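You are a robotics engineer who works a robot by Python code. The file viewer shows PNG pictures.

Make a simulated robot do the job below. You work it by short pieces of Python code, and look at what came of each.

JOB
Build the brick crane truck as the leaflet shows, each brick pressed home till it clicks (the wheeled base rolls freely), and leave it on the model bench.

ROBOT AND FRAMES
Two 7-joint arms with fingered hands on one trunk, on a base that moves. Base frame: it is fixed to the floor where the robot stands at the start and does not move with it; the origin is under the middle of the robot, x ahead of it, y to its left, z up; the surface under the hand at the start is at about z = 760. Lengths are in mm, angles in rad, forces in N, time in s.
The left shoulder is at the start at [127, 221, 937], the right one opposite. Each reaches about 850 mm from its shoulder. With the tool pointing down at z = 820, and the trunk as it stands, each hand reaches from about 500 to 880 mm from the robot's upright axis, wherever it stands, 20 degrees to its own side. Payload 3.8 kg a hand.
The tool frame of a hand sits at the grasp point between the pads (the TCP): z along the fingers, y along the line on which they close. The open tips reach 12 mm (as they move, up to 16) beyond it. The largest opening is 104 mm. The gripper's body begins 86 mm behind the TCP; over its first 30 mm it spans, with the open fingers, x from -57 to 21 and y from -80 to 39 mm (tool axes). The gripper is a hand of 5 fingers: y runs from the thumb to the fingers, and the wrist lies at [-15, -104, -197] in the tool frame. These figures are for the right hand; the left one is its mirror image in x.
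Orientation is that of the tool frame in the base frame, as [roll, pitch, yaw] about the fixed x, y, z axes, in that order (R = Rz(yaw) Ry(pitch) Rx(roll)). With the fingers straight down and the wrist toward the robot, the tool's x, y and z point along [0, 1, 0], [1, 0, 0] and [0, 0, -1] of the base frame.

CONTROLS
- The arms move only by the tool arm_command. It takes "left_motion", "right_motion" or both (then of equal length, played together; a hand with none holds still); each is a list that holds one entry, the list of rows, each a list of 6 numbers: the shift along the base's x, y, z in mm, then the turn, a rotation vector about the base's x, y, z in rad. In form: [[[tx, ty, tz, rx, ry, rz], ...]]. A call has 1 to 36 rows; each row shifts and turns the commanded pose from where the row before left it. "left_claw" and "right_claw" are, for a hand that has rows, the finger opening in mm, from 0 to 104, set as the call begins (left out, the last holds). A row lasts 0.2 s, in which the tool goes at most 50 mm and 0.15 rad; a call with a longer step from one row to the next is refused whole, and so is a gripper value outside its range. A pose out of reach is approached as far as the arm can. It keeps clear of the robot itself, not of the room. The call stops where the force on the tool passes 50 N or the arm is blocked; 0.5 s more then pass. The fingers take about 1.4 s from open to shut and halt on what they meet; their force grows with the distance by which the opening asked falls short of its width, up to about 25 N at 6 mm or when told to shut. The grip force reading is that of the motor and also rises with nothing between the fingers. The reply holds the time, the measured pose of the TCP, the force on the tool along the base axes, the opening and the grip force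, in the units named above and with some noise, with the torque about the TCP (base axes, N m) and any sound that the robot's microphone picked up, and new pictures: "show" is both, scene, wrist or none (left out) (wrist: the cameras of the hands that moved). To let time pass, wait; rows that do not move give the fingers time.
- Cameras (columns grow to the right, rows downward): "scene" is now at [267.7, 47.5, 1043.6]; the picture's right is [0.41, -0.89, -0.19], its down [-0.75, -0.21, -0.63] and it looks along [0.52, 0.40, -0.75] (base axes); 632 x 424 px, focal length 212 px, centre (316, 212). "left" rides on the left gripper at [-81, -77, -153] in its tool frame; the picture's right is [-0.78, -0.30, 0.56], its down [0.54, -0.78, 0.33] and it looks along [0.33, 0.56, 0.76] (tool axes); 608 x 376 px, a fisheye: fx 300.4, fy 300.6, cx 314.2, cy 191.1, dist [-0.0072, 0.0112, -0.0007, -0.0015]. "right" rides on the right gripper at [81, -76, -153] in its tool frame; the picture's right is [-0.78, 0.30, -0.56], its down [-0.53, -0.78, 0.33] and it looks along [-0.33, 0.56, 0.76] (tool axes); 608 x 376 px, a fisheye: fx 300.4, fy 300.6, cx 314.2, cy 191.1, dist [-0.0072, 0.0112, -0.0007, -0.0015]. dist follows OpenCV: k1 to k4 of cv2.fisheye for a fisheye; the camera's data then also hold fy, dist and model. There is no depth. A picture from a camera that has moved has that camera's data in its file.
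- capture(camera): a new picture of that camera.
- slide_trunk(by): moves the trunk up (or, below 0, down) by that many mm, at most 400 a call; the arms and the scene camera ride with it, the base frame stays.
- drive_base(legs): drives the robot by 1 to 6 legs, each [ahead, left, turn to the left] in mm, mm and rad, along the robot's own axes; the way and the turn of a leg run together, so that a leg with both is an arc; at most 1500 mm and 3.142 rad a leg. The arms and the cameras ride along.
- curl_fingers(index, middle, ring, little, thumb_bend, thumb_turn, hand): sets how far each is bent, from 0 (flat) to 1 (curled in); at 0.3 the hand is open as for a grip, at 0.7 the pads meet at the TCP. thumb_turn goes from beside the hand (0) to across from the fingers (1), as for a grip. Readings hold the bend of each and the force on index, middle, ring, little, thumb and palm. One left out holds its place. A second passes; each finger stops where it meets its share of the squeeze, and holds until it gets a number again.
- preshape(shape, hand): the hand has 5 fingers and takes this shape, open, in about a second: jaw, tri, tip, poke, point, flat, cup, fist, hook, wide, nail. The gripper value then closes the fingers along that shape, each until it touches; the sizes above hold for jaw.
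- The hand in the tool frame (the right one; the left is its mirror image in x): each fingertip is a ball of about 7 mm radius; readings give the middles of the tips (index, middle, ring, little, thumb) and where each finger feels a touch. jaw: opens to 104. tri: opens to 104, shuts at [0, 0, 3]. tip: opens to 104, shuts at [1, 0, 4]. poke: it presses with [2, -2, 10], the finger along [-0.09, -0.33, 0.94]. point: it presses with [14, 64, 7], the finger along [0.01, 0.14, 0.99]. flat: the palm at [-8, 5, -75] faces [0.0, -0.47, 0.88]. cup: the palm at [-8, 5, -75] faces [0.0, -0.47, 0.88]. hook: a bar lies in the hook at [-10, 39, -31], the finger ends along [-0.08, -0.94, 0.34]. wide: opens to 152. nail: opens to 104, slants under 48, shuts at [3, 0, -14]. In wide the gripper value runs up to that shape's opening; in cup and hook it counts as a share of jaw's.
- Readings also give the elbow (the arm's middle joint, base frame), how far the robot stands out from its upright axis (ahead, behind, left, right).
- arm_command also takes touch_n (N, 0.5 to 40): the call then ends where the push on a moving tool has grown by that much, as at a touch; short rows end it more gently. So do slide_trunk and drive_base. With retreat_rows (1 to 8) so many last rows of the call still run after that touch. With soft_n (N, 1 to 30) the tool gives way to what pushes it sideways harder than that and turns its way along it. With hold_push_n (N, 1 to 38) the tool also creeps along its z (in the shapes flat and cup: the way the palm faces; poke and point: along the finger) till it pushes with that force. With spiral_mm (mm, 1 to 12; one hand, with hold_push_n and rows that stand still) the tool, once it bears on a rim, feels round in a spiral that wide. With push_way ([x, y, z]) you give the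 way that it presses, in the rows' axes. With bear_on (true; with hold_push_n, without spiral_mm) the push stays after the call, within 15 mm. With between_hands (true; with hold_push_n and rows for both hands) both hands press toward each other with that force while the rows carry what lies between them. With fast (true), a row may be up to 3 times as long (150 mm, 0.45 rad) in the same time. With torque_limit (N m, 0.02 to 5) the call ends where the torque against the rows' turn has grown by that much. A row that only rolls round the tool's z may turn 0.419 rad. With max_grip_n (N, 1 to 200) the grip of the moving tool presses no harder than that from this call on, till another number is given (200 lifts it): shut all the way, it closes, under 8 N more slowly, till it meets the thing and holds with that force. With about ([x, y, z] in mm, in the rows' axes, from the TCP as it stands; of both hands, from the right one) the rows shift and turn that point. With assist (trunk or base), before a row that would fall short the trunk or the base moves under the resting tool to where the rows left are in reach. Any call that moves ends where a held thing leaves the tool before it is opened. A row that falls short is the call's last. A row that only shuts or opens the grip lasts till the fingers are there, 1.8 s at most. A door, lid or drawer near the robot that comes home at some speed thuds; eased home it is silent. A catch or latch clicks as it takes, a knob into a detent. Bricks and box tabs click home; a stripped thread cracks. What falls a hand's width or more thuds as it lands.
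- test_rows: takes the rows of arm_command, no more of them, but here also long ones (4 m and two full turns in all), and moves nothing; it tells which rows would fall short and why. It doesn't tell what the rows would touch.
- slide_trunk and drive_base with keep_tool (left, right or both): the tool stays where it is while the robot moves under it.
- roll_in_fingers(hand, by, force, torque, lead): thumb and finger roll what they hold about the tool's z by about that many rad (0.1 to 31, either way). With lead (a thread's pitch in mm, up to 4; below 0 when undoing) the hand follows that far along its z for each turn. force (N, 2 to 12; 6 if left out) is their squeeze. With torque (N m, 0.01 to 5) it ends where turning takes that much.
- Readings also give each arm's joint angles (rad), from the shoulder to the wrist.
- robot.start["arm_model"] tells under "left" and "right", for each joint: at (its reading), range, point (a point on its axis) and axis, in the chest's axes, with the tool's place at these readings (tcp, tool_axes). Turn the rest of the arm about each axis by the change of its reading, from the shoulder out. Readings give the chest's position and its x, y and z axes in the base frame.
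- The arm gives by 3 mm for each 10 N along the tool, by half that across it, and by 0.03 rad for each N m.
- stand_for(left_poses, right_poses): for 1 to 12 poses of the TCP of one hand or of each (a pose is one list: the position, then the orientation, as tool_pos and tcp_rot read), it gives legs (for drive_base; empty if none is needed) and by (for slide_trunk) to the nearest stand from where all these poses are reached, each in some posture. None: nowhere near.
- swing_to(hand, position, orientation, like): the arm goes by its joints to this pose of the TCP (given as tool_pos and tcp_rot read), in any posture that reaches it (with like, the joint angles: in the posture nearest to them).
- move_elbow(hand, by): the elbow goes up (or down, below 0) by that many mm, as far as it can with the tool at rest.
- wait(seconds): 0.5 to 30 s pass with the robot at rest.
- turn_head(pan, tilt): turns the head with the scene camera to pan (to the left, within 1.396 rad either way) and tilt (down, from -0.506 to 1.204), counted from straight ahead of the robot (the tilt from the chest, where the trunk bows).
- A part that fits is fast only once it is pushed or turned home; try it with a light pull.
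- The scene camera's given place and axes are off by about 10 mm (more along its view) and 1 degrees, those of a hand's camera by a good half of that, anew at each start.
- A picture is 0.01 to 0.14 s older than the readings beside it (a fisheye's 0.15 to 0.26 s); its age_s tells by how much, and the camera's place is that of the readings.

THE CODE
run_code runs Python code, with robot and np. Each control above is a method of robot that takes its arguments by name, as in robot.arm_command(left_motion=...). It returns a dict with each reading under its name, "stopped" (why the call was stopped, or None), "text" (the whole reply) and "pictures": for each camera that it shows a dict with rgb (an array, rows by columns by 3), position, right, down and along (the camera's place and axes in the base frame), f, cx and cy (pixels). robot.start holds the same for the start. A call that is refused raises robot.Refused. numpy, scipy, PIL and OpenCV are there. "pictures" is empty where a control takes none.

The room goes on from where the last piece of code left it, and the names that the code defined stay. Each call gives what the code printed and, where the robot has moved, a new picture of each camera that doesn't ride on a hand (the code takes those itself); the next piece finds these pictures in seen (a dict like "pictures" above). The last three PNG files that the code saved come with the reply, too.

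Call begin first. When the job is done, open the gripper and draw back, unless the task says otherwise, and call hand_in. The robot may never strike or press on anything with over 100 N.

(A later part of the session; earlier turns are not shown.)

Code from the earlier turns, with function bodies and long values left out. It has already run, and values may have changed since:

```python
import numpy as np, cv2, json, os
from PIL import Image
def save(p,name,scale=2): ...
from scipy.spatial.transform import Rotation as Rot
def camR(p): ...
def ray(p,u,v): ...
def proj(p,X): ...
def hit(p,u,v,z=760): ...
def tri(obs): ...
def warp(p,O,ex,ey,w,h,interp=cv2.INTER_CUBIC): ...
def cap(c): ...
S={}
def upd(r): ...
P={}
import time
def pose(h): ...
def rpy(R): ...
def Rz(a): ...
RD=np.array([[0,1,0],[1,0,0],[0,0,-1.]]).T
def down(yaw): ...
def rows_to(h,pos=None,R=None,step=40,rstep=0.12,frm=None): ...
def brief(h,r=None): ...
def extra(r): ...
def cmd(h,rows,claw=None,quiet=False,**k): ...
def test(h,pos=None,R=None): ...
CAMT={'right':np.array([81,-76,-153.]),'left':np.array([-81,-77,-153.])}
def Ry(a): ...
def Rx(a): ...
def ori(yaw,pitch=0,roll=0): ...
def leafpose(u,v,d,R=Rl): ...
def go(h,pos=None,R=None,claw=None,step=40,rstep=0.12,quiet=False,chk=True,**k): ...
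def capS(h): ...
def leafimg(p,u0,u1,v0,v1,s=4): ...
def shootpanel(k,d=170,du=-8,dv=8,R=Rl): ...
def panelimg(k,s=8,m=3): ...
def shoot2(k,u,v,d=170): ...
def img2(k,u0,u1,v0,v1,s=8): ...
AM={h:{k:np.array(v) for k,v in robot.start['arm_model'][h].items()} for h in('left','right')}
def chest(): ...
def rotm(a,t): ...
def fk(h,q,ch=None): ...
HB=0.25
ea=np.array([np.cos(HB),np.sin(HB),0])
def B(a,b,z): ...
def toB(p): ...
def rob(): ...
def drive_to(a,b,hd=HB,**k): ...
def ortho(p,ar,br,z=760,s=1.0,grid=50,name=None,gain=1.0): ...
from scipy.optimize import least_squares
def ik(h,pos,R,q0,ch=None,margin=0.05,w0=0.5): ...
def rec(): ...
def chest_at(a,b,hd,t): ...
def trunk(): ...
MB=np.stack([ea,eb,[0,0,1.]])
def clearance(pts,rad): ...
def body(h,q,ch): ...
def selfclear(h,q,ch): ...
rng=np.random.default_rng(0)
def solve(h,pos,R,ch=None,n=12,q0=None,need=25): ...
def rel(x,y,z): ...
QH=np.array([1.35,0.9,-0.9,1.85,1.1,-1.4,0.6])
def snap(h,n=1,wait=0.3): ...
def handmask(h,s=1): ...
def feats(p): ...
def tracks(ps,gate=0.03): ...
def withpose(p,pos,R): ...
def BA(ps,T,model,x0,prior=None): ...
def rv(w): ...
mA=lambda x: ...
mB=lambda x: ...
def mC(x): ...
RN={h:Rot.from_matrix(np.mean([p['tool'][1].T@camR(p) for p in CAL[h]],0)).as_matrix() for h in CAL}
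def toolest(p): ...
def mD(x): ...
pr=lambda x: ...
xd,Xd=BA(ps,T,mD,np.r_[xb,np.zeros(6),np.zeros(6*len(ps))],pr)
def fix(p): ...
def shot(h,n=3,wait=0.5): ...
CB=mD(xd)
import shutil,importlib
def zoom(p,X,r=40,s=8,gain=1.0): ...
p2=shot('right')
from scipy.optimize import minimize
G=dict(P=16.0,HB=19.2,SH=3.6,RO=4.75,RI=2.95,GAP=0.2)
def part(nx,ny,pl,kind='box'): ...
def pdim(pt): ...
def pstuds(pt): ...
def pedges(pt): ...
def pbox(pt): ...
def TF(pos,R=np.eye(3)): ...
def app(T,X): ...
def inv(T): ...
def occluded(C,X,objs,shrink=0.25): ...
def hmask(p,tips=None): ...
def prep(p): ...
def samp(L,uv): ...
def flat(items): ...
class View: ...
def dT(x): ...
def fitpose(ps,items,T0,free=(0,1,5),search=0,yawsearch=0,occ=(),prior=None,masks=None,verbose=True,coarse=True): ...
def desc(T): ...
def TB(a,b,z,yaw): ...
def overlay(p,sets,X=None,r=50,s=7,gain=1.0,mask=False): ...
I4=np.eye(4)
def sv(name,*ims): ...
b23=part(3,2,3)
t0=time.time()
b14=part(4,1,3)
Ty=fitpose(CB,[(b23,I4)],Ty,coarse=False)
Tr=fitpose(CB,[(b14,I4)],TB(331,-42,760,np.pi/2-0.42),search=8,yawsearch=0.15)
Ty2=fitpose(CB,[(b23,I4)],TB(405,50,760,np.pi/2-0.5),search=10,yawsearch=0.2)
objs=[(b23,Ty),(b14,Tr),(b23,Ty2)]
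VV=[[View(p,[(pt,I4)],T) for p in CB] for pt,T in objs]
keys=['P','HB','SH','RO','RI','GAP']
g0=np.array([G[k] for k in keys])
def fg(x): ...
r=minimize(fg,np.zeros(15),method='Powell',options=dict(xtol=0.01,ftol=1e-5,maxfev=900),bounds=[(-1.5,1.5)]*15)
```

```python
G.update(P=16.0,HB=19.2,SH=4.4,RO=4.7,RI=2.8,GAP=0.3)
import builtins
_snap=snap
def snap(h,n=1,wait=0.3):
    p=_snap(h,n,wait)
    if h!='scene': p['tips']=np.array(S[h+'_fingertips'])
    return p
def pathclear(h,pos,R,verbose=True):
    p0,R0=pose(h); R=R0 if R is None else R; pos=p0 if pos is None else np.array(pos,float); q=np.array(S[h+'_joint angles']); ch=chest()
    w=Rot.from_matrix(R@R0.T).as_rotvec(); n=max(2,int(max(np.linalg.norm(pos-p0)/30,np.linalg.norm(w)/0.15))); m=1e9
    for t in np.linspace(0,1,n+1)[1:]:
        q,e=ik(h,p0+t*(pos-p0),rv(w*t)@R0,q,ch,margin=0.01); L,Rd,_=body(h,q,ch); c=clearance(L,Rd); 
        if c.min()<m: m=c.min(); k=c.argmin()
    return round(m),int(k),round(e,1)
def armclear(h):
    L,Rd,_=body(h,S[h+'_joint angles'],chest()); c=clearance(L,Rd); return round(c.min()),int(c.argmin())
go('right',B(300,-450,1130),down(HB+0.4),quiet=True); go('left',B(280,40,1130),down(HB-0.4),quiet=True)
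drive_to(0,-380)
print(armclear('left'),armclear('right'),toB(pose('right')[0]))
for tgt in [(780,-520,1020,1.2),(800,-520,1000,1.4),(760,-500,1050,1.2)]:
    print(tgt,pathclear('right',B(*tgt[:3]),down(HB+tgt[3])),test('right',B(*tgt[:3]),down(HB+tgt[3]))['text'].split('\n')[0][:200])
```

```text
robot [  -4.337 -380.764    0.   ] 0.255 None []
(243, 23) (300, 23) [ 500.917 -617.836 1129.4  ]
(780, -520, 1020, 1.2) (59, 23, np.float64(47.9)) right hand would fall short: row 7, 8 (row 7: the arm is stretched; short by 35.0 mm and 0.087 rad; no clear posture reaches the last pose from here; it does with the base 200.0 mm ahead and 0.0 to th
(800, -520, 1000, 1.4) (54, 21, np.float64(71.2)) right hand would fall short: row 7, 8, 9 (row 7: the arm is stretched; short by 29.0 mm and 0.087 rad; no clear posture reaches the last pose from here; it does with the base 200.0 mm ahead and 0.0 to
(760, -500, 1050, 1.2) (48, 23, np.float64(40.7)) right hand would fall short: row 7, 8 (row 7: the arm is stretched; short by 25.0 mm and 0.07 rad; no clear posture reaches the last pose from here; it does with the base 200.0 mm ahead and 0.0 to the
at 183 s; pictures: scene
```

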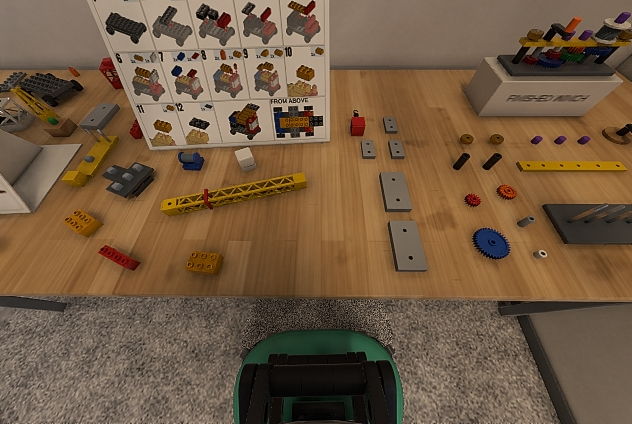

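```python
for tgt,y,pt in[((330,-720,900),2.0,0.6),((330,-720,900),1.8,0.6),((380,-720,920),2.0,0.4)]:
    R=ori(HB+y,pt); print(pathclear('right',B(*tgt),R),test('right',B(*tgt),R)['text'].split('\n')[0][:200])
go('right',B(420,-720,980),down(HB+1.2),quiet=True)
go('right',B(380,-720,920),ori(HB+2.0,0.4))
p=shot('right'); P['self']=p; save(p,'a.png')
# side view in the robot's mid plane
im=warp(p,B(-200,-381,1200),ea*0.8,[0,0,-0.8],800,900).copy()
for a in range(-200,450,50):
    cv2.putText(im,str(a),(int((a+200)/0.8)-10,12),0,0.4,(0,255,255),1)
    for z in range(500,1200,50): cv2.circle(im,(int((a+200)/0.8),int((1200-z)/0.8)),1,(0,255,255),-1)
for z in range(500,1200,50): cv2.putText(im,str(z),(0,int((1200-z)/0.8)),0,0.4,(0,255,255),1)
sv('b.png',im); print(trunk())
```

```text
(309, 23, np.float64(0.0)) every row is in reach
(310, 23, np.float64(0.0)) every row is in reach
(306, 23, np.float64(0.0)) every row is in reach
right pos [548.6, -601.7, 920.3] rpy [2.744, -0.002, -2.465] F [0.1, 0.1, -0.1] open 49.7 grip 0.0 t 187.2  ["right joints allow a turn about the tool's z of: [3.142, -0.349]"]
125.0
at 188 s; pictures: scene, a.png, b.png
```

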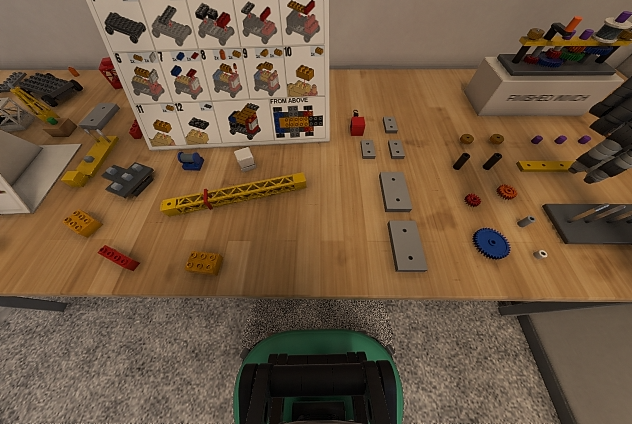

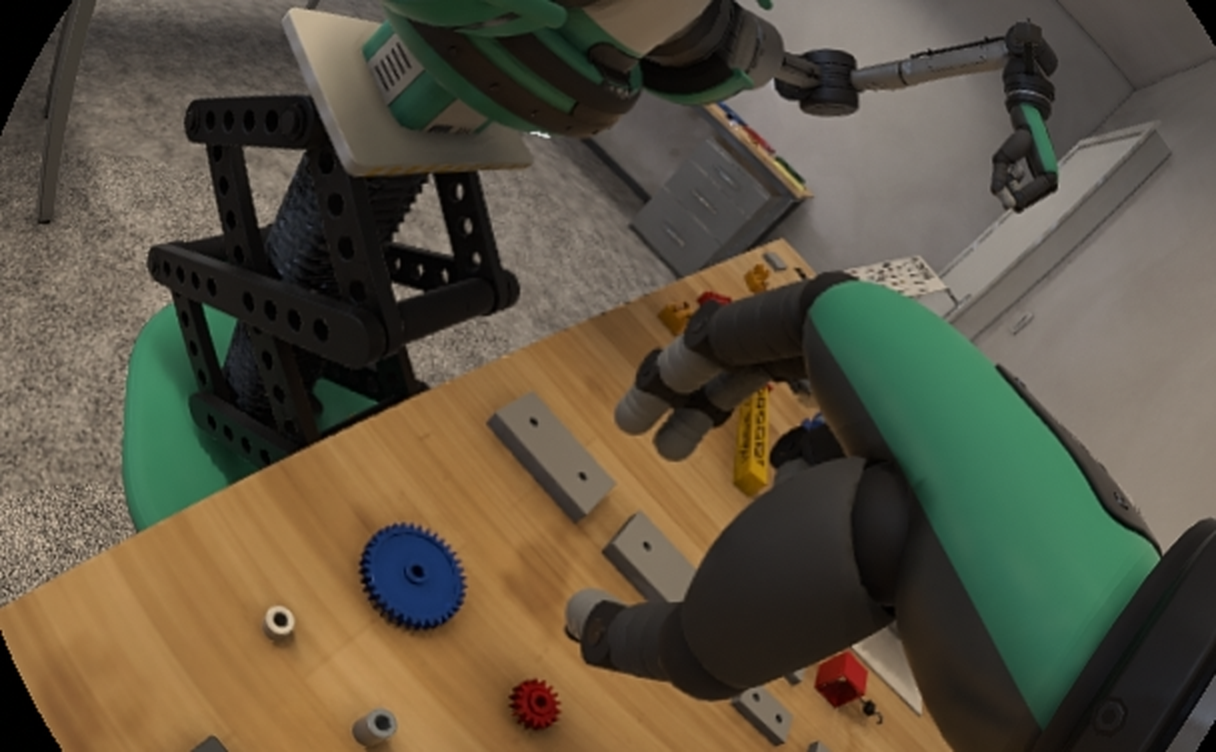

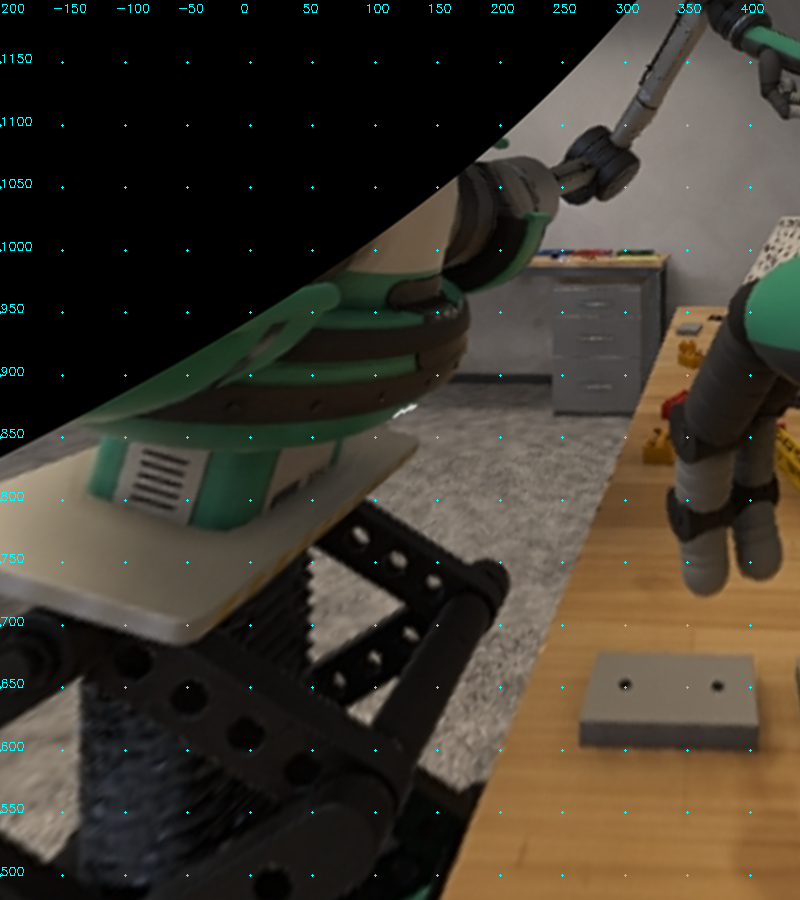

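```python
ps_=seen['scene']
for z in(200,300): print([ (toB(hit(ps_,u,v,z))-toB(rob()[0])).round() for u,v in((234,420),(402,420),(318,330),(255,342))])
go('right',B(480,-650,1000),down(HB+1.0),quiet=True)
drive_to(50,-380)
for tgt in [(780,-540,1000,1.2,0),(780,-540,960,1.3,0.3),(760,-560,980,1.2,0.3),(740,-560,980,1.2,0.3)]:
    R=ori(HB+tgt[3],tgt[4]); print(tgt,pathclear('right',B(*tgt[:3]),R),test('right',B(*tgt[:3]),R)['text'].split('\n')[0][:100])
```

```text
[array([-21., 267., 200.]), array([ -21., -276.,  200.]), array([233.,  -5., 200.]), array([194., 231., 200.])]
[array([  3., 239., 300.]), array([   4., -246.,  300.]), array([231.,  -5., 300.]), array([195., 206., 300.])]
robot [  51.646 -374.933    0.   ] 0.249 None []
(780, -540, 1000, 1.2, 0) (83, 23, np.float64(10.9)) right hand would fall short: row 7 (row 7: the arm is stretched; short by 18.0 mm and 0.017 rad; no 
(780, -540, 960, 1.3, 0.3) (94, 23, np.float64(1.9)) every row is in reach
(760, -560, 980, 1.2, 0.3) (108, 23, np.float64(0.0)) every row is in reach
(740, -560, 980, 1.2, 0.3) (105, 23, np.float64(0.0)) every row is in reach
at 191 s; pictures: scene
```

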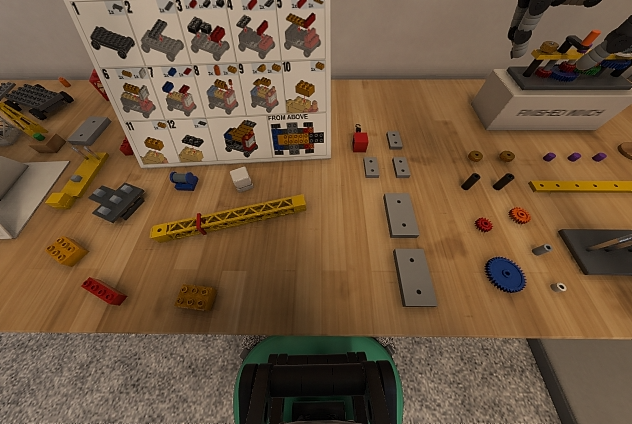

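```python
go('right',B(780,-540,970),ori(HB+1.1,0.3))
p=shot('right'); P['bh']=p; save(p,'a.png'); print(toB(p['position']))
ortho(p,(650,1000),(-550,200),s=1.7,name='b.png')
```

```text
right pos [891.8, -330.2, 969.5] rpy [2.847, -0.003, 2.919] F [-0.8, -0.4, 0.4] open 49.7 grip 0.0 t 193.3  ["right joints allow a turn about the tool's z of: [2.618, -0.175]"]
[ 662.667 -601.489 1088.746]
at 194 s; pictures: scene, a.png, b.png
```

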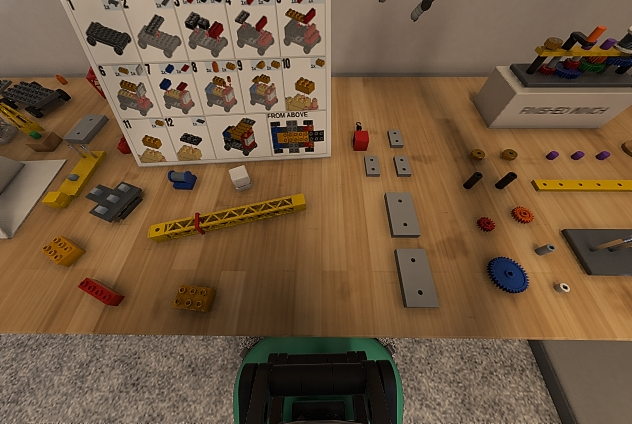

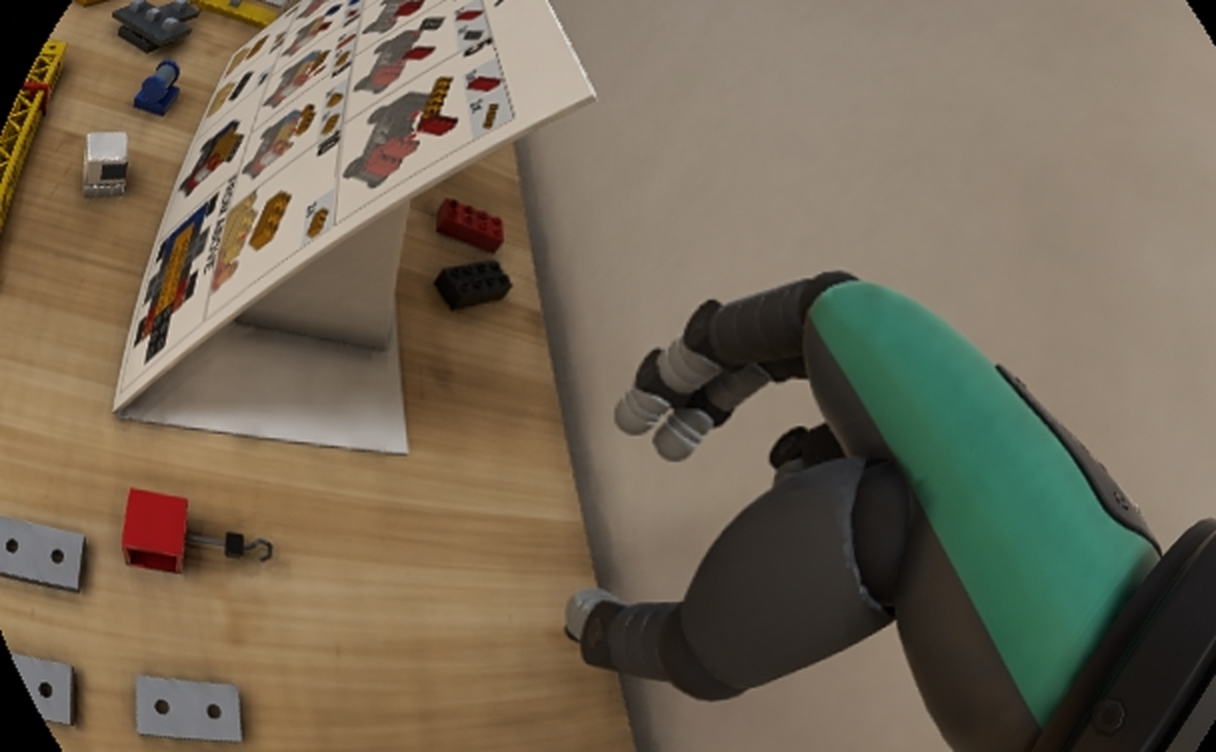

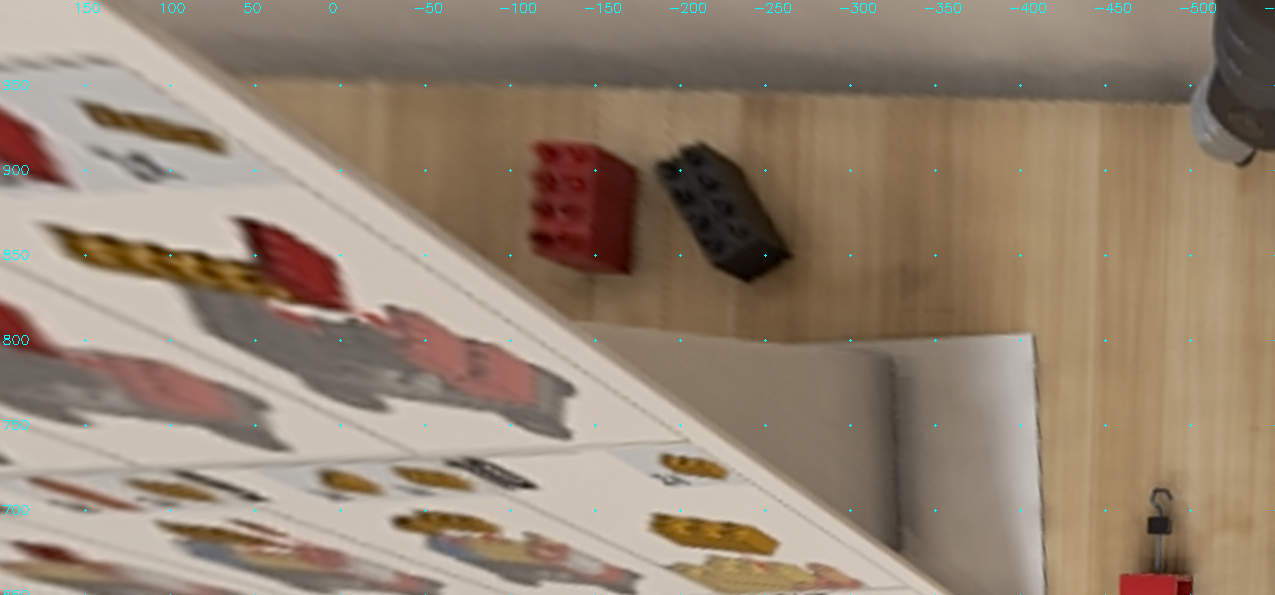

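```python
def fixp(p,h):
    q=dict(p); q['cam']=h; tR=camR(p)@RN[h].T; q['tool']=(p['position']-tR@CAMT[h],tR); return fix(q)
m2=fixp(P['m2'],'right'); l0=fixp(P['l0'],'left'); bh=P['bh']
H2=lambda p,u,v,z=760: toB(hit(p,u/2,v/2,z)).round(1)
print('back left corner',H2(m2,370,185),'left edge',H2(m2,0,421),'back edge',H2(m2,590,445),H2(m2,872,751))
print('back edge r',H2(bh,516,150),H2(bh,560,410),H2(bh,634,740))
print('front edge',H2(P['y1'],10,378),H2(P['y1'],610,745),H2(P['self'],0,605),H2(P['self'],782,240))
print('truck foot',H2(bh,113,412),H2(bh,408,453),H2(bh,386,350),H2(l0,936,261),H2(l0,1043,333))
print('tower foot',H2(m2,283,616),H2(m2,346,689),H2(m2,447,751))
# leaflet plane from the adjusted points
Q=Xd@MB.T; m=(Q[:,2]>790)&(Q[:,1]<0)&(Q[:,1]>-410)&(Q[:,0]>590)&(Q[:,0]<780)
A=np.c_[np.ones(m.sum()),Q[m,1],Q[m,2]-760]; w=np.ones(m.sum())
for _ in range(10):
    c=np.linalg.lstsq(A*w[:,None],Q[m,0]*w,rcond=None)[0]; w=1/np.sqrt(1+(A@c-Q[m,0])**2)
print('truck leaflet a=',c)
def onplane(p,u,v,c):
    o=toB(p['position']); d=MB@ray(p,u/2,v/2); n=np.array([1,-c[1],-c[2]]); t=(c[0]-760*c[2]-n@o)/(n@d); return (o+t*d).round(1)
print('top right',onplane(bh,597,97,c),'top left',onplane(l0,926,156,c))
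print('tower top left',tri([(m2,248/2,689/2),(l0,625/2,682/2)])[0]@MB.T)
print('tower top right',tri([(fixp(dict(P['l0']),'left'),945/2,367/2),(P['s1'],739/2,446/2),(P['m1'],934/2,360/2),(P['d1'],378/1.5,45/1.5)])[0]@MB.T)
print('switch',tri([(P['m1'],439/2,203/2),(P['s1'],497/2,238/2),(P['rl'],788/2,403/2)]))
print('switch',toB(tri([(P['m1'],439/2,203/2),(P['s1'],497/2,238/2),(P['rl'],788/2,403/2)])[0]))
print('handle',toB(tri([(P['m1'],216/2,297/2),(P['s1'],374/2,279/2),(P['rl'],672/2,409/2)])[0]))
for nm,u,v in[('leg',563,727),('door foot',470,548),('door foot2',246,548),('corner',86,524),('bin',50,690)]: print(nm,H2(P['m1'],u,v,0))
b24=part(4,2,3)
Tred=fitpose([bh],[(b24,I4)],TB(872,-157,760,0),search=8,yawsearch=0.2); Tblk=fitpose([bh],[(b24,I4)],TB(870,-233,760,0.55),search=8,yawsearch=0.2)
sv('a.png',overlay(bh,[([(b24,I4)],Tred),([(b24,I4)],Tblk)],X=B(870,-195,770),r=45,s=7,gain=1.5))
```

```text
back left corner [981.4 885.8 760. ] left edge [505.2 903.6 760. ] back edge [972.5 487.  760. ] [ 950.7 -186.9  760. ]
back edge r [957.8  44.1 760. ] [ 943.5 -346.4  760. ] [ 937.1 -613.8  760. ]
front edge [274.2  -1.4 760. ] [ 266.5 -294.   760. ] [ 250.5 -864.9  760. ] [304.9 872.5 760. ]
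truck foot [ 610.2 -414.2  760. ] [ 804.3 -407.   760. ] [ 790.8 -324.1  760. ] [780.6  10.5 760. ] [592.3  -1.6 760. ]
tower foot [608.1 595.3 760. ] [599.1 510.9 760. ] [615.  400.5 760. ]
truck leaflet a= [588.27   -0.048   0.577]
top right [ 761.6 -413.2 1026.2] top left [ 740.4    9.7 1024.3]
tower top left [ 564.027  595.257 1024.429]
tower top right [ 571.911  181.658 1045.508]
switch (array([ 707.661, 1257.94 , 1158.253]), [array([ 0.3, -0.4]), array([ 1.9, -0.5]), array([-2.2,  0.3])])
switch [ 996.881 1043.755 1158.253]
handle [ 848.912 1491.052 1023.086]
leg [341.1 834.2   0. ]
door foot [ 899.2 1248.9    0. ]
door foot2 [ 899.8 2086.5    0. ]
corner [1006.5 2786.2    0. ]
bin [ 432.2 2343.5    0. ]
fit [ 870.29 -158.76  760.  ] yaw -0.0731 tilt 0.000,0.000 q [np.float64(1.19)] n [472]
fit [ 862.97 -243.16  760.  ] yaw 0.5898 tilt 0.000,0.000 q [np.float64(0.82)] n [472]
at 194 s; pictures: a.png
```

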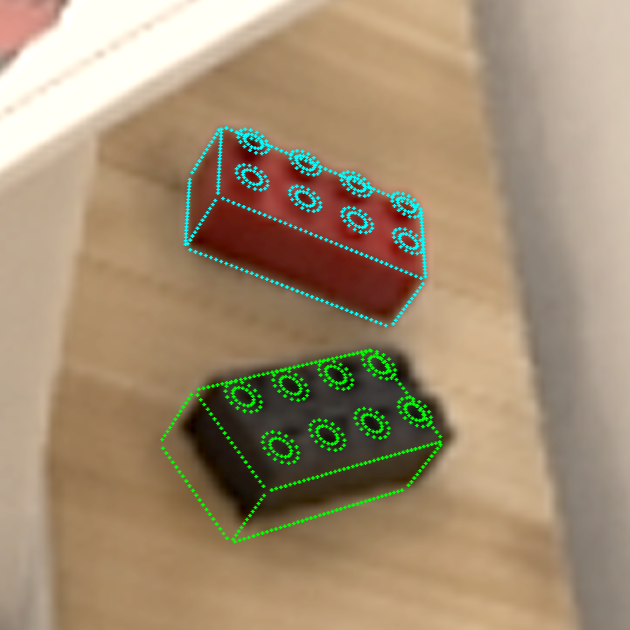

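```python
go('right',B(560,-560,1020),down(HB+0.9),quiet=True)
drive_to(-100,-375)
r=upd(robot.turn_head(pan=-0.45,tilt=0.0)); p=r['pictures']['scene']; p['cam']='scene'
HS=[((-15,-104,-197),36),((-15,-72,-150),42),((-16,-48,-125),38),((-30,-12,-100),30),((-2,-12,-100),28),((-38,20,-78),22),((0,28,-80),22),((81,-78,-160),34),((45,-78,-160),14),((8,38,-40),14),((-10,38,-40),14),((-33,20,-45),22),((0,-35,-65),22),((0,-35,-25),12)]
def body(h,q,ch):
    p,R,pts,ax=fk(h,q,ch); sg=1 if h=='right' else -1
    L=[];Rd=[]
    for A,Bq,rs in[(pts[1],pts[3],(65,60,45,40,45,62)),(pts[3],pts[4],(62,58,45,34,30,30)),(pts[4],pts[5],(30,29,28,27,26,26,26,26,28,32))]:
        for t,r in zip(np.linspace(0,1,len(rs)),rs): L.append(A+(Bq-A)*t);Rd.append(r)
    for pt,r in HS: L.append(p+R@(np.array(pt,float)*[sg,1,1]));Rd.append(r)
    return np.array(L),np.array(Rd),pts
def drawbody(p,h,s=2):
    im=cv2.resize(p['rgb'],None,fx=s,fy=s,interpolation=cv2.INTER_CUBIC); im=(255*(im/255.)**0.6).astype(np.uint8)
    L,Rd,_=body(h,S[h+'_joint angles'],chest())
    for X,r in zip(L,Rd):
        d=X-p['position']; D=np.linalg.norm(d)
        if D<r*1.2 or d@p['along']<50: continue
        e1=np.cross(d,[0,0,1]); e1/=np.linalg.norm(e1); e2=np.cross(d/D,e1); t=np.linspace(0,6.283,30)[:,None]
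        uv=proj(p,X+r*(np.cos(t)*e1+np.sin(t)*e2))*s
        if np.abs(uv).max()<5000: cv2.polylines(im,[uv.astype(np.int32)],True,(0,255,255),1,cv2.LINE_AA)
    return im
sv('a.png',drawbody(p,'right'))
print(toB(pose('left')[0]),toB(pose('right')[0]))
go('left',B(420,-270,1090),ori(HB-1.3,0.7),quiet=True)
p=shot('left'); sv('b.png',drawbody(p,'right'))
```

```text
robot [-102.685 -380.319    0.   ] 0.249 None []
[ 375.026 -132.709 1128.9  ] [ 405.305 -560.602 1020.4  ]
at 202 s; pictures: scene, a.png, b.png
```

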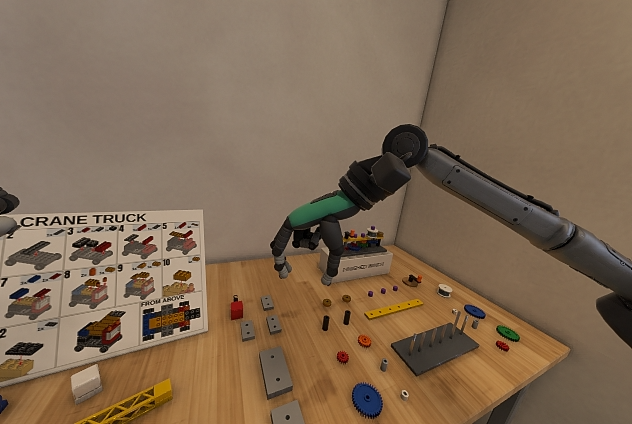

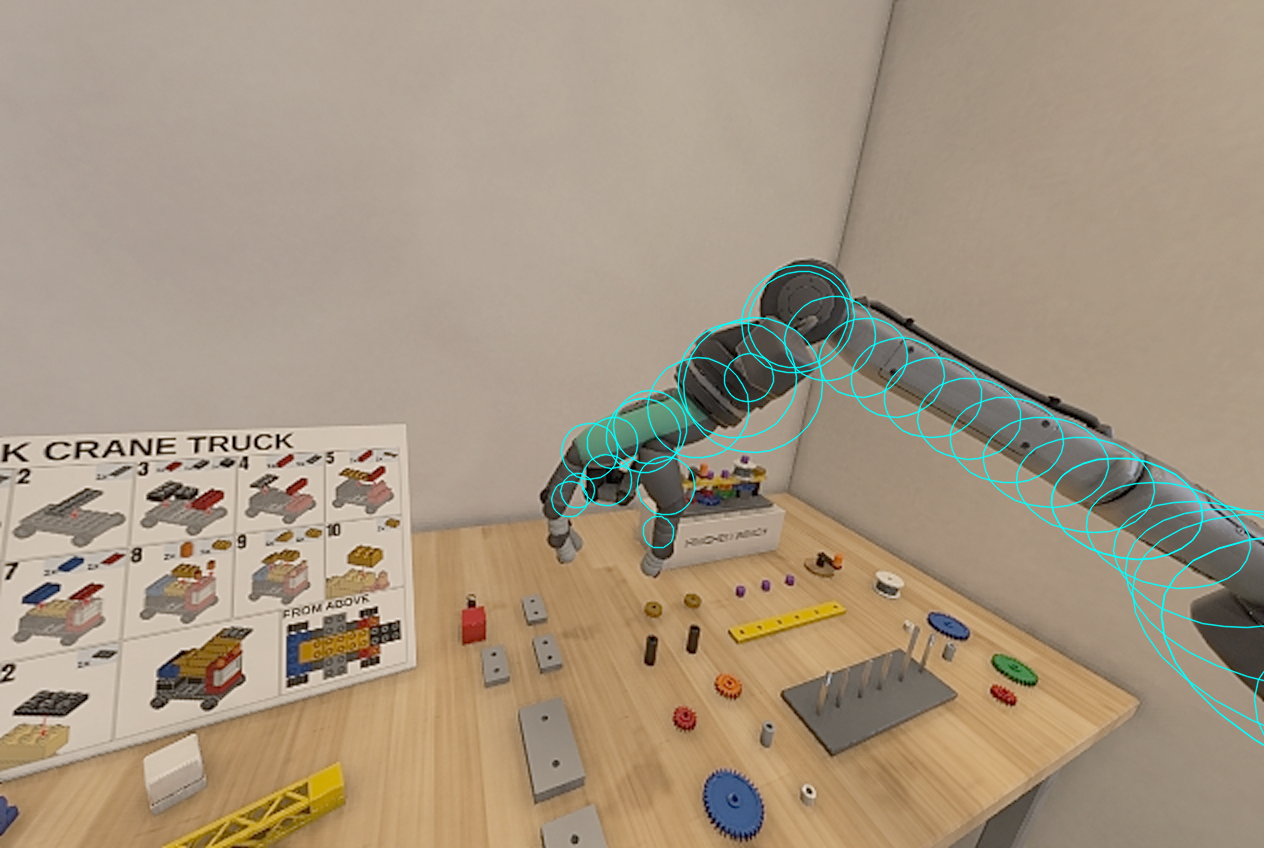

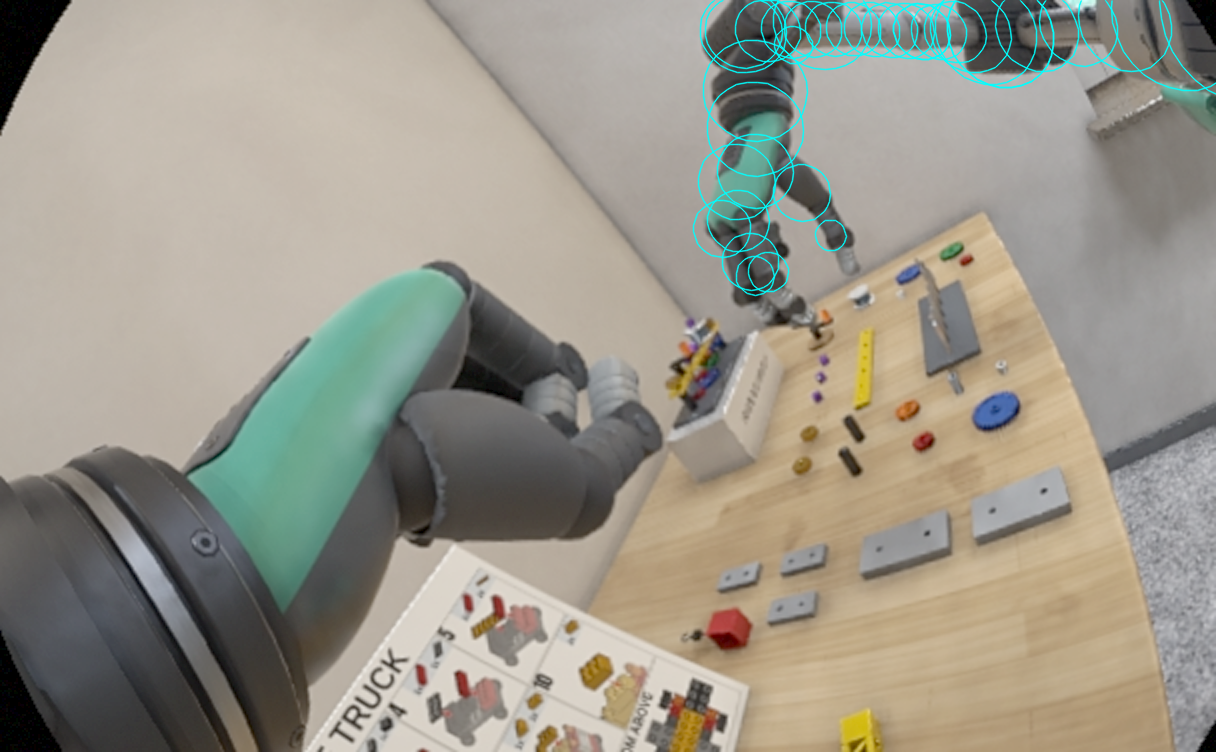

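```python
go('left',B(330,-130,1130),down(HB-0.4),quiet=True)
o=toB(bh['position']); d=MB@ray(bh,410/2,200/2); print('strut',o+d*(-328-o[1])/d[1])
RECT=[(np.array([590,4,760.]),np.array([20,-420,0.]),np.array([152,7,267.])),
      (np.array([420,596,760.]),np.array([9,-422,0.]),np.array([147,3,267.])),
      (np.array([780,-72,760.]),np.array([12,-255,0.]),np.array([-72,-3,205.])),
      (np.array([600,513,760.]),np.array([5,-255,0.]),np.array([-65,-2,205.]))]
# small things as upright cylinders a,b,r,top
CYL={'mastK':(780,532,38,830),'mastY':(685,535,38,830),'mastW':(693,368,42,830),'peak':(706,290,25,890),'cabR':(865,200,42,835),'winch':(830,-930,150,920),
     'cbase1':(810,657,75,790),'cbase2':(705,657,75,790),'cbaseC':(760,657,35,810),'ballast':(720,170,50,780),'block':(640,250,40,800),'cjib':(590,120,30,810),'hookR':(640,-480,25,795),'ballastR':(590,-530,60,772)}
def clearance(pts,rad,small=True):
    q=pts@MB.T; d=972+0.03*q[:,1]-q[:,0]
    d=np.minimum(d,np.where(q[:,1]>1150,845-q[:,0],1e3))
    for o,u,v in RECT:
        s=np.clip((q-o)@u/(u@u),0,1); t=np.clip((q-o)@v/(v@v),0,1)
        d=np.minimum(d,np.linalg.norm(q-o-s[:,None]*u-t[:,None]*v,axis=1)-3)
    if small:
        C=np.array(list(CYL.values()),float); r=np.linalg.norm(q[:,None,:2]-C[None,:,:2],axis=2)-C[:,2]; z=q[:,None,2]-C[:,3]
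        d=np.minimum(d,(np.hypot(np.maximum(r,0),np.maximum(z,0))+np.minimum(np.maximum(r,z),0)).min(1))
    return d-rad
def benchdist(q):  # plan distance outside the bench top
    da=274+0.03*q[:,1]-q[:,0]; db=q[:,1]-(912-0.03*(q[:,0]-300)); return np.hypot(np.maximum(da,0),np.maximum(db,0))+np.minimum(np.maximum(da,db),0)
BASEP=np.array([[240,0],[225,150],[180,235],[60,272],[-100,275],[-240,235],[-316,100],[-316,-100],[-240,-235],[-100,-275],[60,-272],[180,-235],[225,-150]],float)
def baseclear(a,b,hd,t):
    Rr=Rz(hd-HB)[:2,:2]; kx=210-0.24*t; rx=-300
    K=np.array([[kx,135],[kx,0],[kx,-135],[0,145],[0,-145],[rx,140],[rx,-140],[-150,150],[-150,-150]])@Rr.T+[a,b]; Pb=BASEP@Rr.T+[a,b]
    c1=benchdist(K)
    da=400+0.03*Pb[:,1]-Pb[:,0]; db=Pb[:,1]-865; c2=np.hypot(np.maximum(da,0),np.maximum(db,0))+np.minimum(np.maximum(da,db),0)
    leg=Rr.T@(np.array([345,835.])-[a,b]); c3=(((abs(leg[0]+38)/278)**3+(abs(leg[1])/275)**3)**(1/3)-1)*275-35
    c4=880-np.r_[Pb[:,0],K[:,0]]
    return np.r_[c1,c2,c3,c4]
def selfvec(L,Rd,ch):
    c,C=ch; l=(L[5:]-c)@C; zc=np.clip(l[:,2],-300,0)
    return np.r_[np.sqrt((l[:,0]-10)**2+(l[:,1]*0.85)**2+(l[:,2]-zc)**2)-135-Rd[5:],np.linalg.norm(l-[60,0,170],axis=1)-115-Rd[5:]]
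def tablevec(L,Rd):
    q=L@MB.T; return np.hypot(np.maximum(benchdist(q),0),np.maximum(q[:,2]-760,0))-Rd
def plan(h,targets,x0=None,want=30,n=10,hdw=10,fixed=None,verbose=False):
    rg=AM[h]['range']; out=[]; m=len(targets); sg=1 if h=='right' else -1
    lo=np.r_[-500,-900,-2.0,10,np.tile(rg[:,0]+0.12,m)]; hi=np.r_[620,1500,2.0,440,np.tile(rg[:,1]-0.12,m)]
    for k in range(m): lo[4+7*k+3]=0.45
    if fixed:
        for i,v in fixed.items(): lo[i]=v-1e-3; hi[i]=v+1e-3
    def f(x):
        ch=chest_at(x[0],x[1],HB+x[2],x[3]); r=[np.maximum(0,22-baseclear(x[0],x[1],HB+x[2],x[3]))*3,[hdw*x[2]*0.1]]
        for k,(pos,R) in enumerate(targets):
            q=x[4+7*k:11+7*k]; L,Rd,pts=body(h,q,ch); p,Rr,_,_=fk(h,q,ch)
            r+=[(p-pos)*3,600*Rot.from_matrix(Rr@R.T).as_rotvec(),np.maximum(0,want-clearance(L,Rd))*0.5,np.maximum(0,10-selfvec(L,Rd,ch)),np.maximum(0,45-tablevec(L[:26],Rd[:26])),np.maximum(0,0.4-np.minimum(q-rg[:,0],rg[:,1]-q))*8,[max(0,0.9-q[3])*10]]
            if k: r.append((q-x[4+7*(k-1):11+7*(k-1)])*3)
        return np.concatenate(r)
    tb=toB(targets[0][0])
    for it in range(n):
        if it==0 and x0 is not None: x=np.array(x0,float)
        else:
            x=np.r_[rng.uniform(-100,100),tb[1]+rng.uniform(-400,400),rng.uniform(-1.2,1.2),rng.uniform(50,300)]
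            if tb[1]>300 and rng.random()<0.5: x[:3]=[rng.uniform(300,550),1150,rng.uniform(-1.8,-0.6)]
            x=np.clip(x,lo[:4]+1e-4,hi[:4]-1e-4)
            q,e=ik(h,*targets[0],QH+rng.normal(0,0.5,7),chest_at(x[0],x[1],HB+x[2],x[3]))
            x=np.r_[x,np.tile(q,m)]
        s=least_squares(f,np.clip(x,lo+1e-4,hi-1e-4),bounds=(lo,hi),x_scale=np.r_[100,100,.3,100,np.ones(7*m)*.3],max_nfev=40)
        x=s.x; ch=chest_at(x[0],x[1],HB+x[2],x[3]); cl=[];er=0
        for k,(pos,R) in enumerate(targets):
            q=x[4+7*k:11+7*k]; L,Rd,_=body(h,q,ch); c=clearance(L,Rd); cl.append((round(c.min()),int(c.argmin()))); er=max(er,np.linalg.norm(fk(h,q,ch)[0]-pos))
        out.append((round(s.cost),round(er,1),cl,round(baseclear(x[0],x[1],HB+x[2],x[3]).min()),x))
    out.sort(key=lambda o:o[0]); return out
def showplan(o): print('  cost',o[0],'err',o[1],'clear',o[2],'base',o[3],'stand',o[4][:4].round(2),'q',o[4][4:11].round(2))
t0=time.time()
for h,yaw,roll in[('left',-0.07,0.9),('left',-0.07,0.5),('left',-1.64,0),('left',-1.64,-0.3),('left',-1.64,0.3),('right',-0.07,0.9)]:
    R=ori(HB+yaw,0,roll); print('red',h,yaw,roll,'wrist',toB(B(870,-159,776)+R@[15 if h=='left' else -15,-104,-197]).round()); showplan(plan(h,[(B(870,-159,776),R)],n=4)[0])
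print(time.time()-t0)
```

```text
strut [ 750.821 -328.     894.918]
red left -0.07 0.9 wrist [ 756. -296.  910.]
  cost 2126 err 4.4 clear [(-25, 20)] base 22 stand [  47.83 -531.81   -0.03   92.07] q [ 1.98  0.33 -2.19  0.63  1.   -0.92  0.4 ]
red left -0.07 0.5 wrist [ 761. -233.  956.]
  cost 1127 err 1.3 clear [(-27, 19)] base 24 stand [  52.54 -520.9    -0.03  115.67] q [ 1.77  0.4  -1.59  0.49  1.01 -0.86  0.13]
red left -1.64 0 wrist [892. -56. 973.]
  cost 40 err 0.7 clear [(18, 15)] base 21 stand [102.26  13.36  -1.5  251.11] q [ 1.38  1.58 -2.44  0.71  0.29  0.97  1.27]
red left -1.64 -0.3 wrist [950. -60. 960.]
  cost 1893 err 6.1 clear [(-23, 13)] base 21 stand [101.99 -25.65  -1.52 140.67] q [ 1.92  1.78 -2.22  0.45  2.74 -1.55 -1.5 ]
red left -1.64 0.3 wrist [833. -52. 969.]
  cost 932 err 1.4 clear [(-20, 17)] base 22 stand [103.82 114.62  -1.47 309.82] q [1.11 0.66 2.15 0.75 2.47 1.1  0.95]
red right -0.07 0.9 wrist [ 755. -315.  887.]
  cost 2215 err 3.9 clear [(-26, 22)] base 22 stand [ 43.34 -21.31   0.38 175.91] q [ 1.29  0.83 -1.29  0.55  2.57 -0.64 -0.26]
6.8015570640563965
at 205 s; pictures: scene
```

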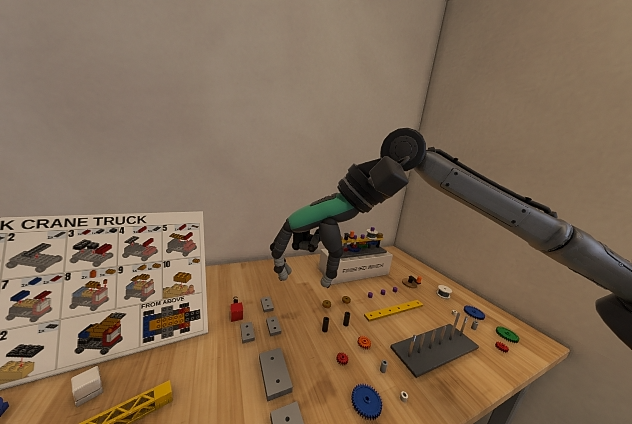

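```python
def tryplan(nm,h,a,b,z,yaw,pitch=0,roll=0,n=5,**k):
    R=ori(HB+yaw,pitch,roll); o=plan(h,[(B(a,b,z),R)],n=n,**k)[0]; print(nm,h,yaw,pitch,roll,end=''); showplan(o); return o
for ro in(-0.6,-0.9,-1.1): tryplan('red','left',870,-159,776,-0.07,0,ro)
tryplan('red','left',870,-159,776,-1.64,0.15,0)
for ro in(0.5,0.8,1.0): tryplan('blk','right',868,-237,776,0.55,0,ro)
tryplan('blk','left',868,-237,776,-1.02,0,-0.4)
for h in('right','left'):
    for yaw in(-0.45,-0.45+1.57,-0.45-1.57): tryplan('base',h,825,345,790,yaw)
for h in('right','left'):
    for yaw in(-1.45,0.12): tryplan('grey',h,892,527,771,yaw)
```

```text
red left -0.07 0 -0.6  cost 610 err 1.6 clear [(-14, 18)] base 22 stand [ 45.16 -35.09  -0.76 228.24] q [ 1.15  0.88 -1.27  0.74  1.72 -0.38  0.51]
red left -0.07 0 -0.9  cost 266 err 2.0 clear [(13, 17)] base 22 stand [  33.08 -102.58   -0.53  157.56] q [ 1.61  0.83 -1.92  0.77 -0.05  0.4   2.81]
red left -0.07 0 -1.1  cost 916 err 6.2 clear [(26, 16)] base 22 stand [  42.3  -211.43   -0.09   58.07] q [ 1.73  0.49 -1.26  0.7   2.32 -0.73  0.07]
red left -1.64 0.15 0  cost 1 err 0.1 clear [(30, 5)] base 22 stand [57.32 88.4  -1.22 69.08] q [ 0.96  1.41 -0.31  0.79  2.01 -1.34 -1.19]
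blk right 0.55 0 0.5  cost 15 err 0.3 clear [(20, 27)] base 22 stand [  61.68 -628.05    1.32  132.68] q [ 0.88  1.27 -0.52  0.87  1.66 -0.76  0.24]
blk right 0.55 0 0.8  cost 100 err 1.4 clear [(14, 27)] base 22 stand [  28.64 -472.8     1.04   88.51] q [ 0.98  0.92  0.24  0.81  1.35 -1.23 -0.03]
blk right 0.55 0 1.0  cost 515 err 4.0 clear [(12, 27)] base 22 stand [  20.53 -409.55    0.98   57.31] q [ 1.07  1.22 -0.31  0.74  2.17 -1.16 -0.12]
blk left -1.02 0 -0.4  cost 854 err 1.8 clear [(-22, 14)] base 22 stand [  53.24 -170.81   -1.17  165.01] q [ 0.98  1.43 -1.24  0.45  2.74 -1.22 -1.03]
base right -0.45 0 0  cost 2 err 0.3 clear [(30, 7)] base 22 stand [ 587.67 1220.9    -0.5    11.69] q [ 2.27  1.24 -1.42  0.72  1.72 -1.29 -0.59]
base right 1.12 0 0  cost 2 err 0.1 clear [(26, 29)] base 22 stand [ 43.   158.19   0.78 174.26] q [ 1.19  0.76 -0.65  0.86  1.25 -1.05 -0.52]
base right -2.02 0 0  cost 20 err 0.4 clear [(18, 29)] base 22 stand [ 73.43 532.58   1.   240.38] q [ 1.39  1.32 -1.91  0.74  1.57 -1.58  2.45]
base left -0.45 0 0  cost 3 err 0.2 clear [(26, 29)] base 22 stand [ 83.95 234.46  -0.4  309.41] q [ 1.32  0.69 -1.94  0.75  1.9  -0.37 -0.08]
base left 1.12 0 0  cost 3 err 0.1 clear [(28, 24)] base 22 stand [ 58.43 135.35  -0.39 205.89] q [ 1.81  0.6  -2.36  0.83  1.47 -1.18  1.86]
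base left -2.02 0 0  cost 1 err 0.0 clear [(35, 5)] base 22 stand [ 513.37 1126.44   -1.64   68.86] q [ 1.8   0.79 -1.14  0.9   1.49 -1.13 -0.35]
grey right -1.45 0 0  cost 165 err 0.7 clear [(-5, 29)] base 22 stand [ 563.01 1161.     -1.04  158.07] q [ 1.44  0.08 -1.23  0.9   0.5  -1.33  1.23]
grey right 0.12 0 0  cost 19 err 0.3 clear [(19, 34)] base 22 stand [ 75.26 627.11   0.68 284.33] q [ 1.21  0.94 -1.71  0.7   1.42 -0.46  0.56]
grey left -1.45 0 0  cost 1 err 0.0 clear [(33, 27)] base 22 stand [ 451.26 1141.32   -1.42  249.18] q [ 1.17  0.7  -1.27  0.9   1.15 -0.67  0.23]
grey left 0.12 0 0  cost 17 err 0.3 clear [(19, 34)] base 22 stand [ 52.79 484.63  -0.36 125.74] q [ 1.68  0.57 -1.43  0.83  0.95 -1.05  0.88]
at 205 s; pictures: none, as the robot has not moved
```

```python
def rstate():
    p,hd=rob(); q=toB(p); return q[0],q[1],hd-HB,trunk()
def sweep(path):
    # path: list of (a,b,hd) ; least clearance of base and arms on the way
    p0,h0=rob(); t=trunk(); A=[body(h,S[h+'_joint angles'],chest())[:2] for h in('left','right')]
    L=np.vstack([x[0] for x in A]); Rd=np.r_[A[0][1],A[1][1]]; Ll=(L-p0)@Rz(h0); mb=ma=1e9; cur=np.array(rstate()[:3])
    for w in path:
        w=np.array(w,float)
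        for s in np.linspace(0,1,25)[1:]:
            a,b,hd=cur+(w-cur)*s; mb=min(mb,baseclear(a,b,HB+hd,t).min()); W=Ll@Rz(HB+hd).T+B(a,b,0)
            ma=min(ma,clearance(W,Rd).min(),tablevec(W,Rd).min())
        cur=w
    return round(mb),round(ma)
def drive(path,mina=30,minb=12):
    mb,ma=sweep(path)
    if mb<minb or ma<mina: raise RuntimeError(f'sweep base {mb} arms {ma}')
    for a,b,hd in path:
        for it in range(2):
            a0,b0,h0,_=rstate()
            if abs(hd-h0)>(0.03 if it==0 else 0.05):
                r=upd(robot.drive_base(legs=[[0,0,float(hd-h0)]]))
                if r['stopped']: raise RuntimeError(r['stopped'])
            p,h1=rob(); dl=Rz(-h1)@(B(a,b,0)-p); n=np.linalg.norm(dl)
            if n>(4 if it==0 else 9):
                k=int(np.ceil(n/1400)); r=upd(robot.drive_base(legs=[[float(dl[0]/k),float(dl[1]/k),0]]*k))
                if r['stopped']: raise RuntimeError(r['stopped'])
    print('stand',np.round(rstate(),2),'sweep',mb,ma)
def travel(a,b,hd,back=-70):
    a0,b0,h0,_=rstate(); path=[]
    if b0>1000: path+=[(a0,1260,h0),(back,1260,h0)]; a0,b0=back,1260
    elif a0>back+5: path.append((back,b0,h0)); a0=back
    if abs(hd-h0)>0.03: path.append((a0,b0,hd))
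    if b>1000: path+=[(min(a0,back),1260,hd),(a,1260,hd),(a,b,hd)]
    elif a>back+5: path+=[(back,b,hd),(a,b,hd)]
    else: path.append((a,b,hd))
    drive(path)
def trunk_to(t):
    if abs(t-trunk())>6:
        r=upd(robot.slide_trunk(by=float(t-trunk())))
        if r['stopped']: print('trunk',r['stopped'])
def sgo(h,pos=None,R=None,need=10,seg=45,quiet=False,claw=None,**k):
    p0,R0=pose(h); R=R0 if R is None else R; pos=p0 if pos is None else np.array(pos,float)
    c=pathclear(h,pos,R)
    if c[0]<need: raise RuntimeError(f'predicted clearance {c}')
    if c[0]>70: r=go(h,pos,R,quiet=True,claw=claw,**k)
    else:
        w=Rot.from_matrix(R@R0.T).as_rotvec(); n=max(1,int(np.ceil(max(np.linalg.norm(pos-p0)/seg,np.linalg.norm(w)/0.25))))
        for t in np.linspace(0,1,n+1)[1:]:
            pi,Ri=p0+t*(pos-p0),rv(w*t)@R0; c=pathclear(h,pi,Ri)
            if c[0]<need: raise RuntimeError(f'clearance ahead {c} at {toB(pose(h)[0])}')
            r=go(h,pi,Ri,quiet=True,claw=claw,step=25,**k)
            if r['stopped']: raise RuntimeError(r['stopped'])
    if not quiet: st(h)
    return r
def st(h): 
    print(h,desc(TF(pose(h)[0],pose(h)[1]@RD.T)),'clear',armclear(h),'F',S[h+'_wrist_force'],'open',S[h+'_opening'],'grip',S[h+'_grip_force'],'q',np.round(S[h+'_joint angles'],2))
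def park(h,z=None,x=440,y=260):
    sg=1 if h=='left' else -1; z=z or max(1130,chest()[0][2]+10)
    p,R=pose(h)
    if p[2]<1090: sgo(h,[p[0],p[1],1090],quiet=True)
    sgo(h,rel(x,sg*y,z),down(rob()[1]-sg*0.4),quiet=True)
upd(robot.turn_head(pan=0,tilt=0.75))
park('left');park('right'); trunk_to(300); st('left');st('right')
o=plan('left',[(B(825,345,790),down(HB-0.43)),(B(825,345,900),down(HB-0.43)),(B(720,345,1120),down(HB-0.43))],n=8,want=45)
for x in o[:4]: showplan(x)
o=plan('right',[(B(825,345,790),down(HB-0.43)),(B(825,345,900),down(HB-0.43)),(B(720,345,1120),down(HB-0.43))],n=8,want=45)
for x in o[:4]: showplan(x)
```

```text
left [ 338.57 -119.06 1301.2 ] yaw -0.4008 tilt 0.001,-0.000 clear (447, 33) F [-1.4, -0.8, 0.0] open 0.0 grip 0.0 q [ 1.63  1.02 -0.68  1.8   1.54 -1.83  0.33]
right [ 337.79 -641.1  1301.3 ] yaw 0.4042 tilt 0.004,-0.003 clear (529, 31) F [0.7, 0.0, 0.6] open 49.7 grip 0.1 q [ 1.65  1.04 -0.71  1.8   1.56 -1.81  0.32]
  cost 56 err 0.6 clear [(27, 29), (81, 35), (150, 35)] base 22 stand [ 81.01 279.21  -0.38 285.87] q [ 1.56  0.56 -2.35  0.82  2.07 -0.3   0.12]
  cost 58 err 0.6 clear [(27, 29), (78, 13), (135, 5)] base 22 stand [ 76.09 374.05  -0.41 260.06] q [ 1.65  0.41 -2.42  0.8   1.94 -0.35  0.41]
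  cost 61 err 0.8 clear [(27, 29), (75, 14), (136, 7)] base 22 stand [ 84.2  266.88  -0.83 403.46] q [ 0.4   1.01 -0.86  0.83  1.3  -0.3   0.15]
  cost 67 err 0.6 clear [(27, 29), (72, 13), (87, 5)] base 22 stand [ 80.34 356.3   -0.37 269.7 ] q [ 1.61  0.37 -2.45  0.75  2.07 -0.34  0.29]
  cost 39 err 0.6 clear [(34, 24), (47, 7), (73, 5)] base 22 stand [ 563.07 1168.97   -0.35  206.18] q [ 1.03  0.69  0.78  0.58  0.27 -1.21 -0.98]
  cost 39 err 0.6 clear [(34, 24), (81, 35), (150, 35)] base 22 stand [ 87.66 481.77   0.32 288.32] q [ 1.59  0.44 -2.45  0.84  1.37 -0.69  1.56]
  cost 53 err 0.7 clear [(34, 24), (62, 7), (100, 5)] base 22 stand [ 602.61 1178.57   -0.25  233.38] q [ 1.28  1.28 -1.84  0.5   2.74 -0.74 -1.08]
  cost 54 err 0.6 clear [(34, 24), (44, 7), (101, 5)] base 22 stand [ 594.33 1185.12   -0.36  202.46] q [ 1.05  0.8   0.61  0.45  0.46 -1.18 -1.01]
at 212 s; pictures: scene
```

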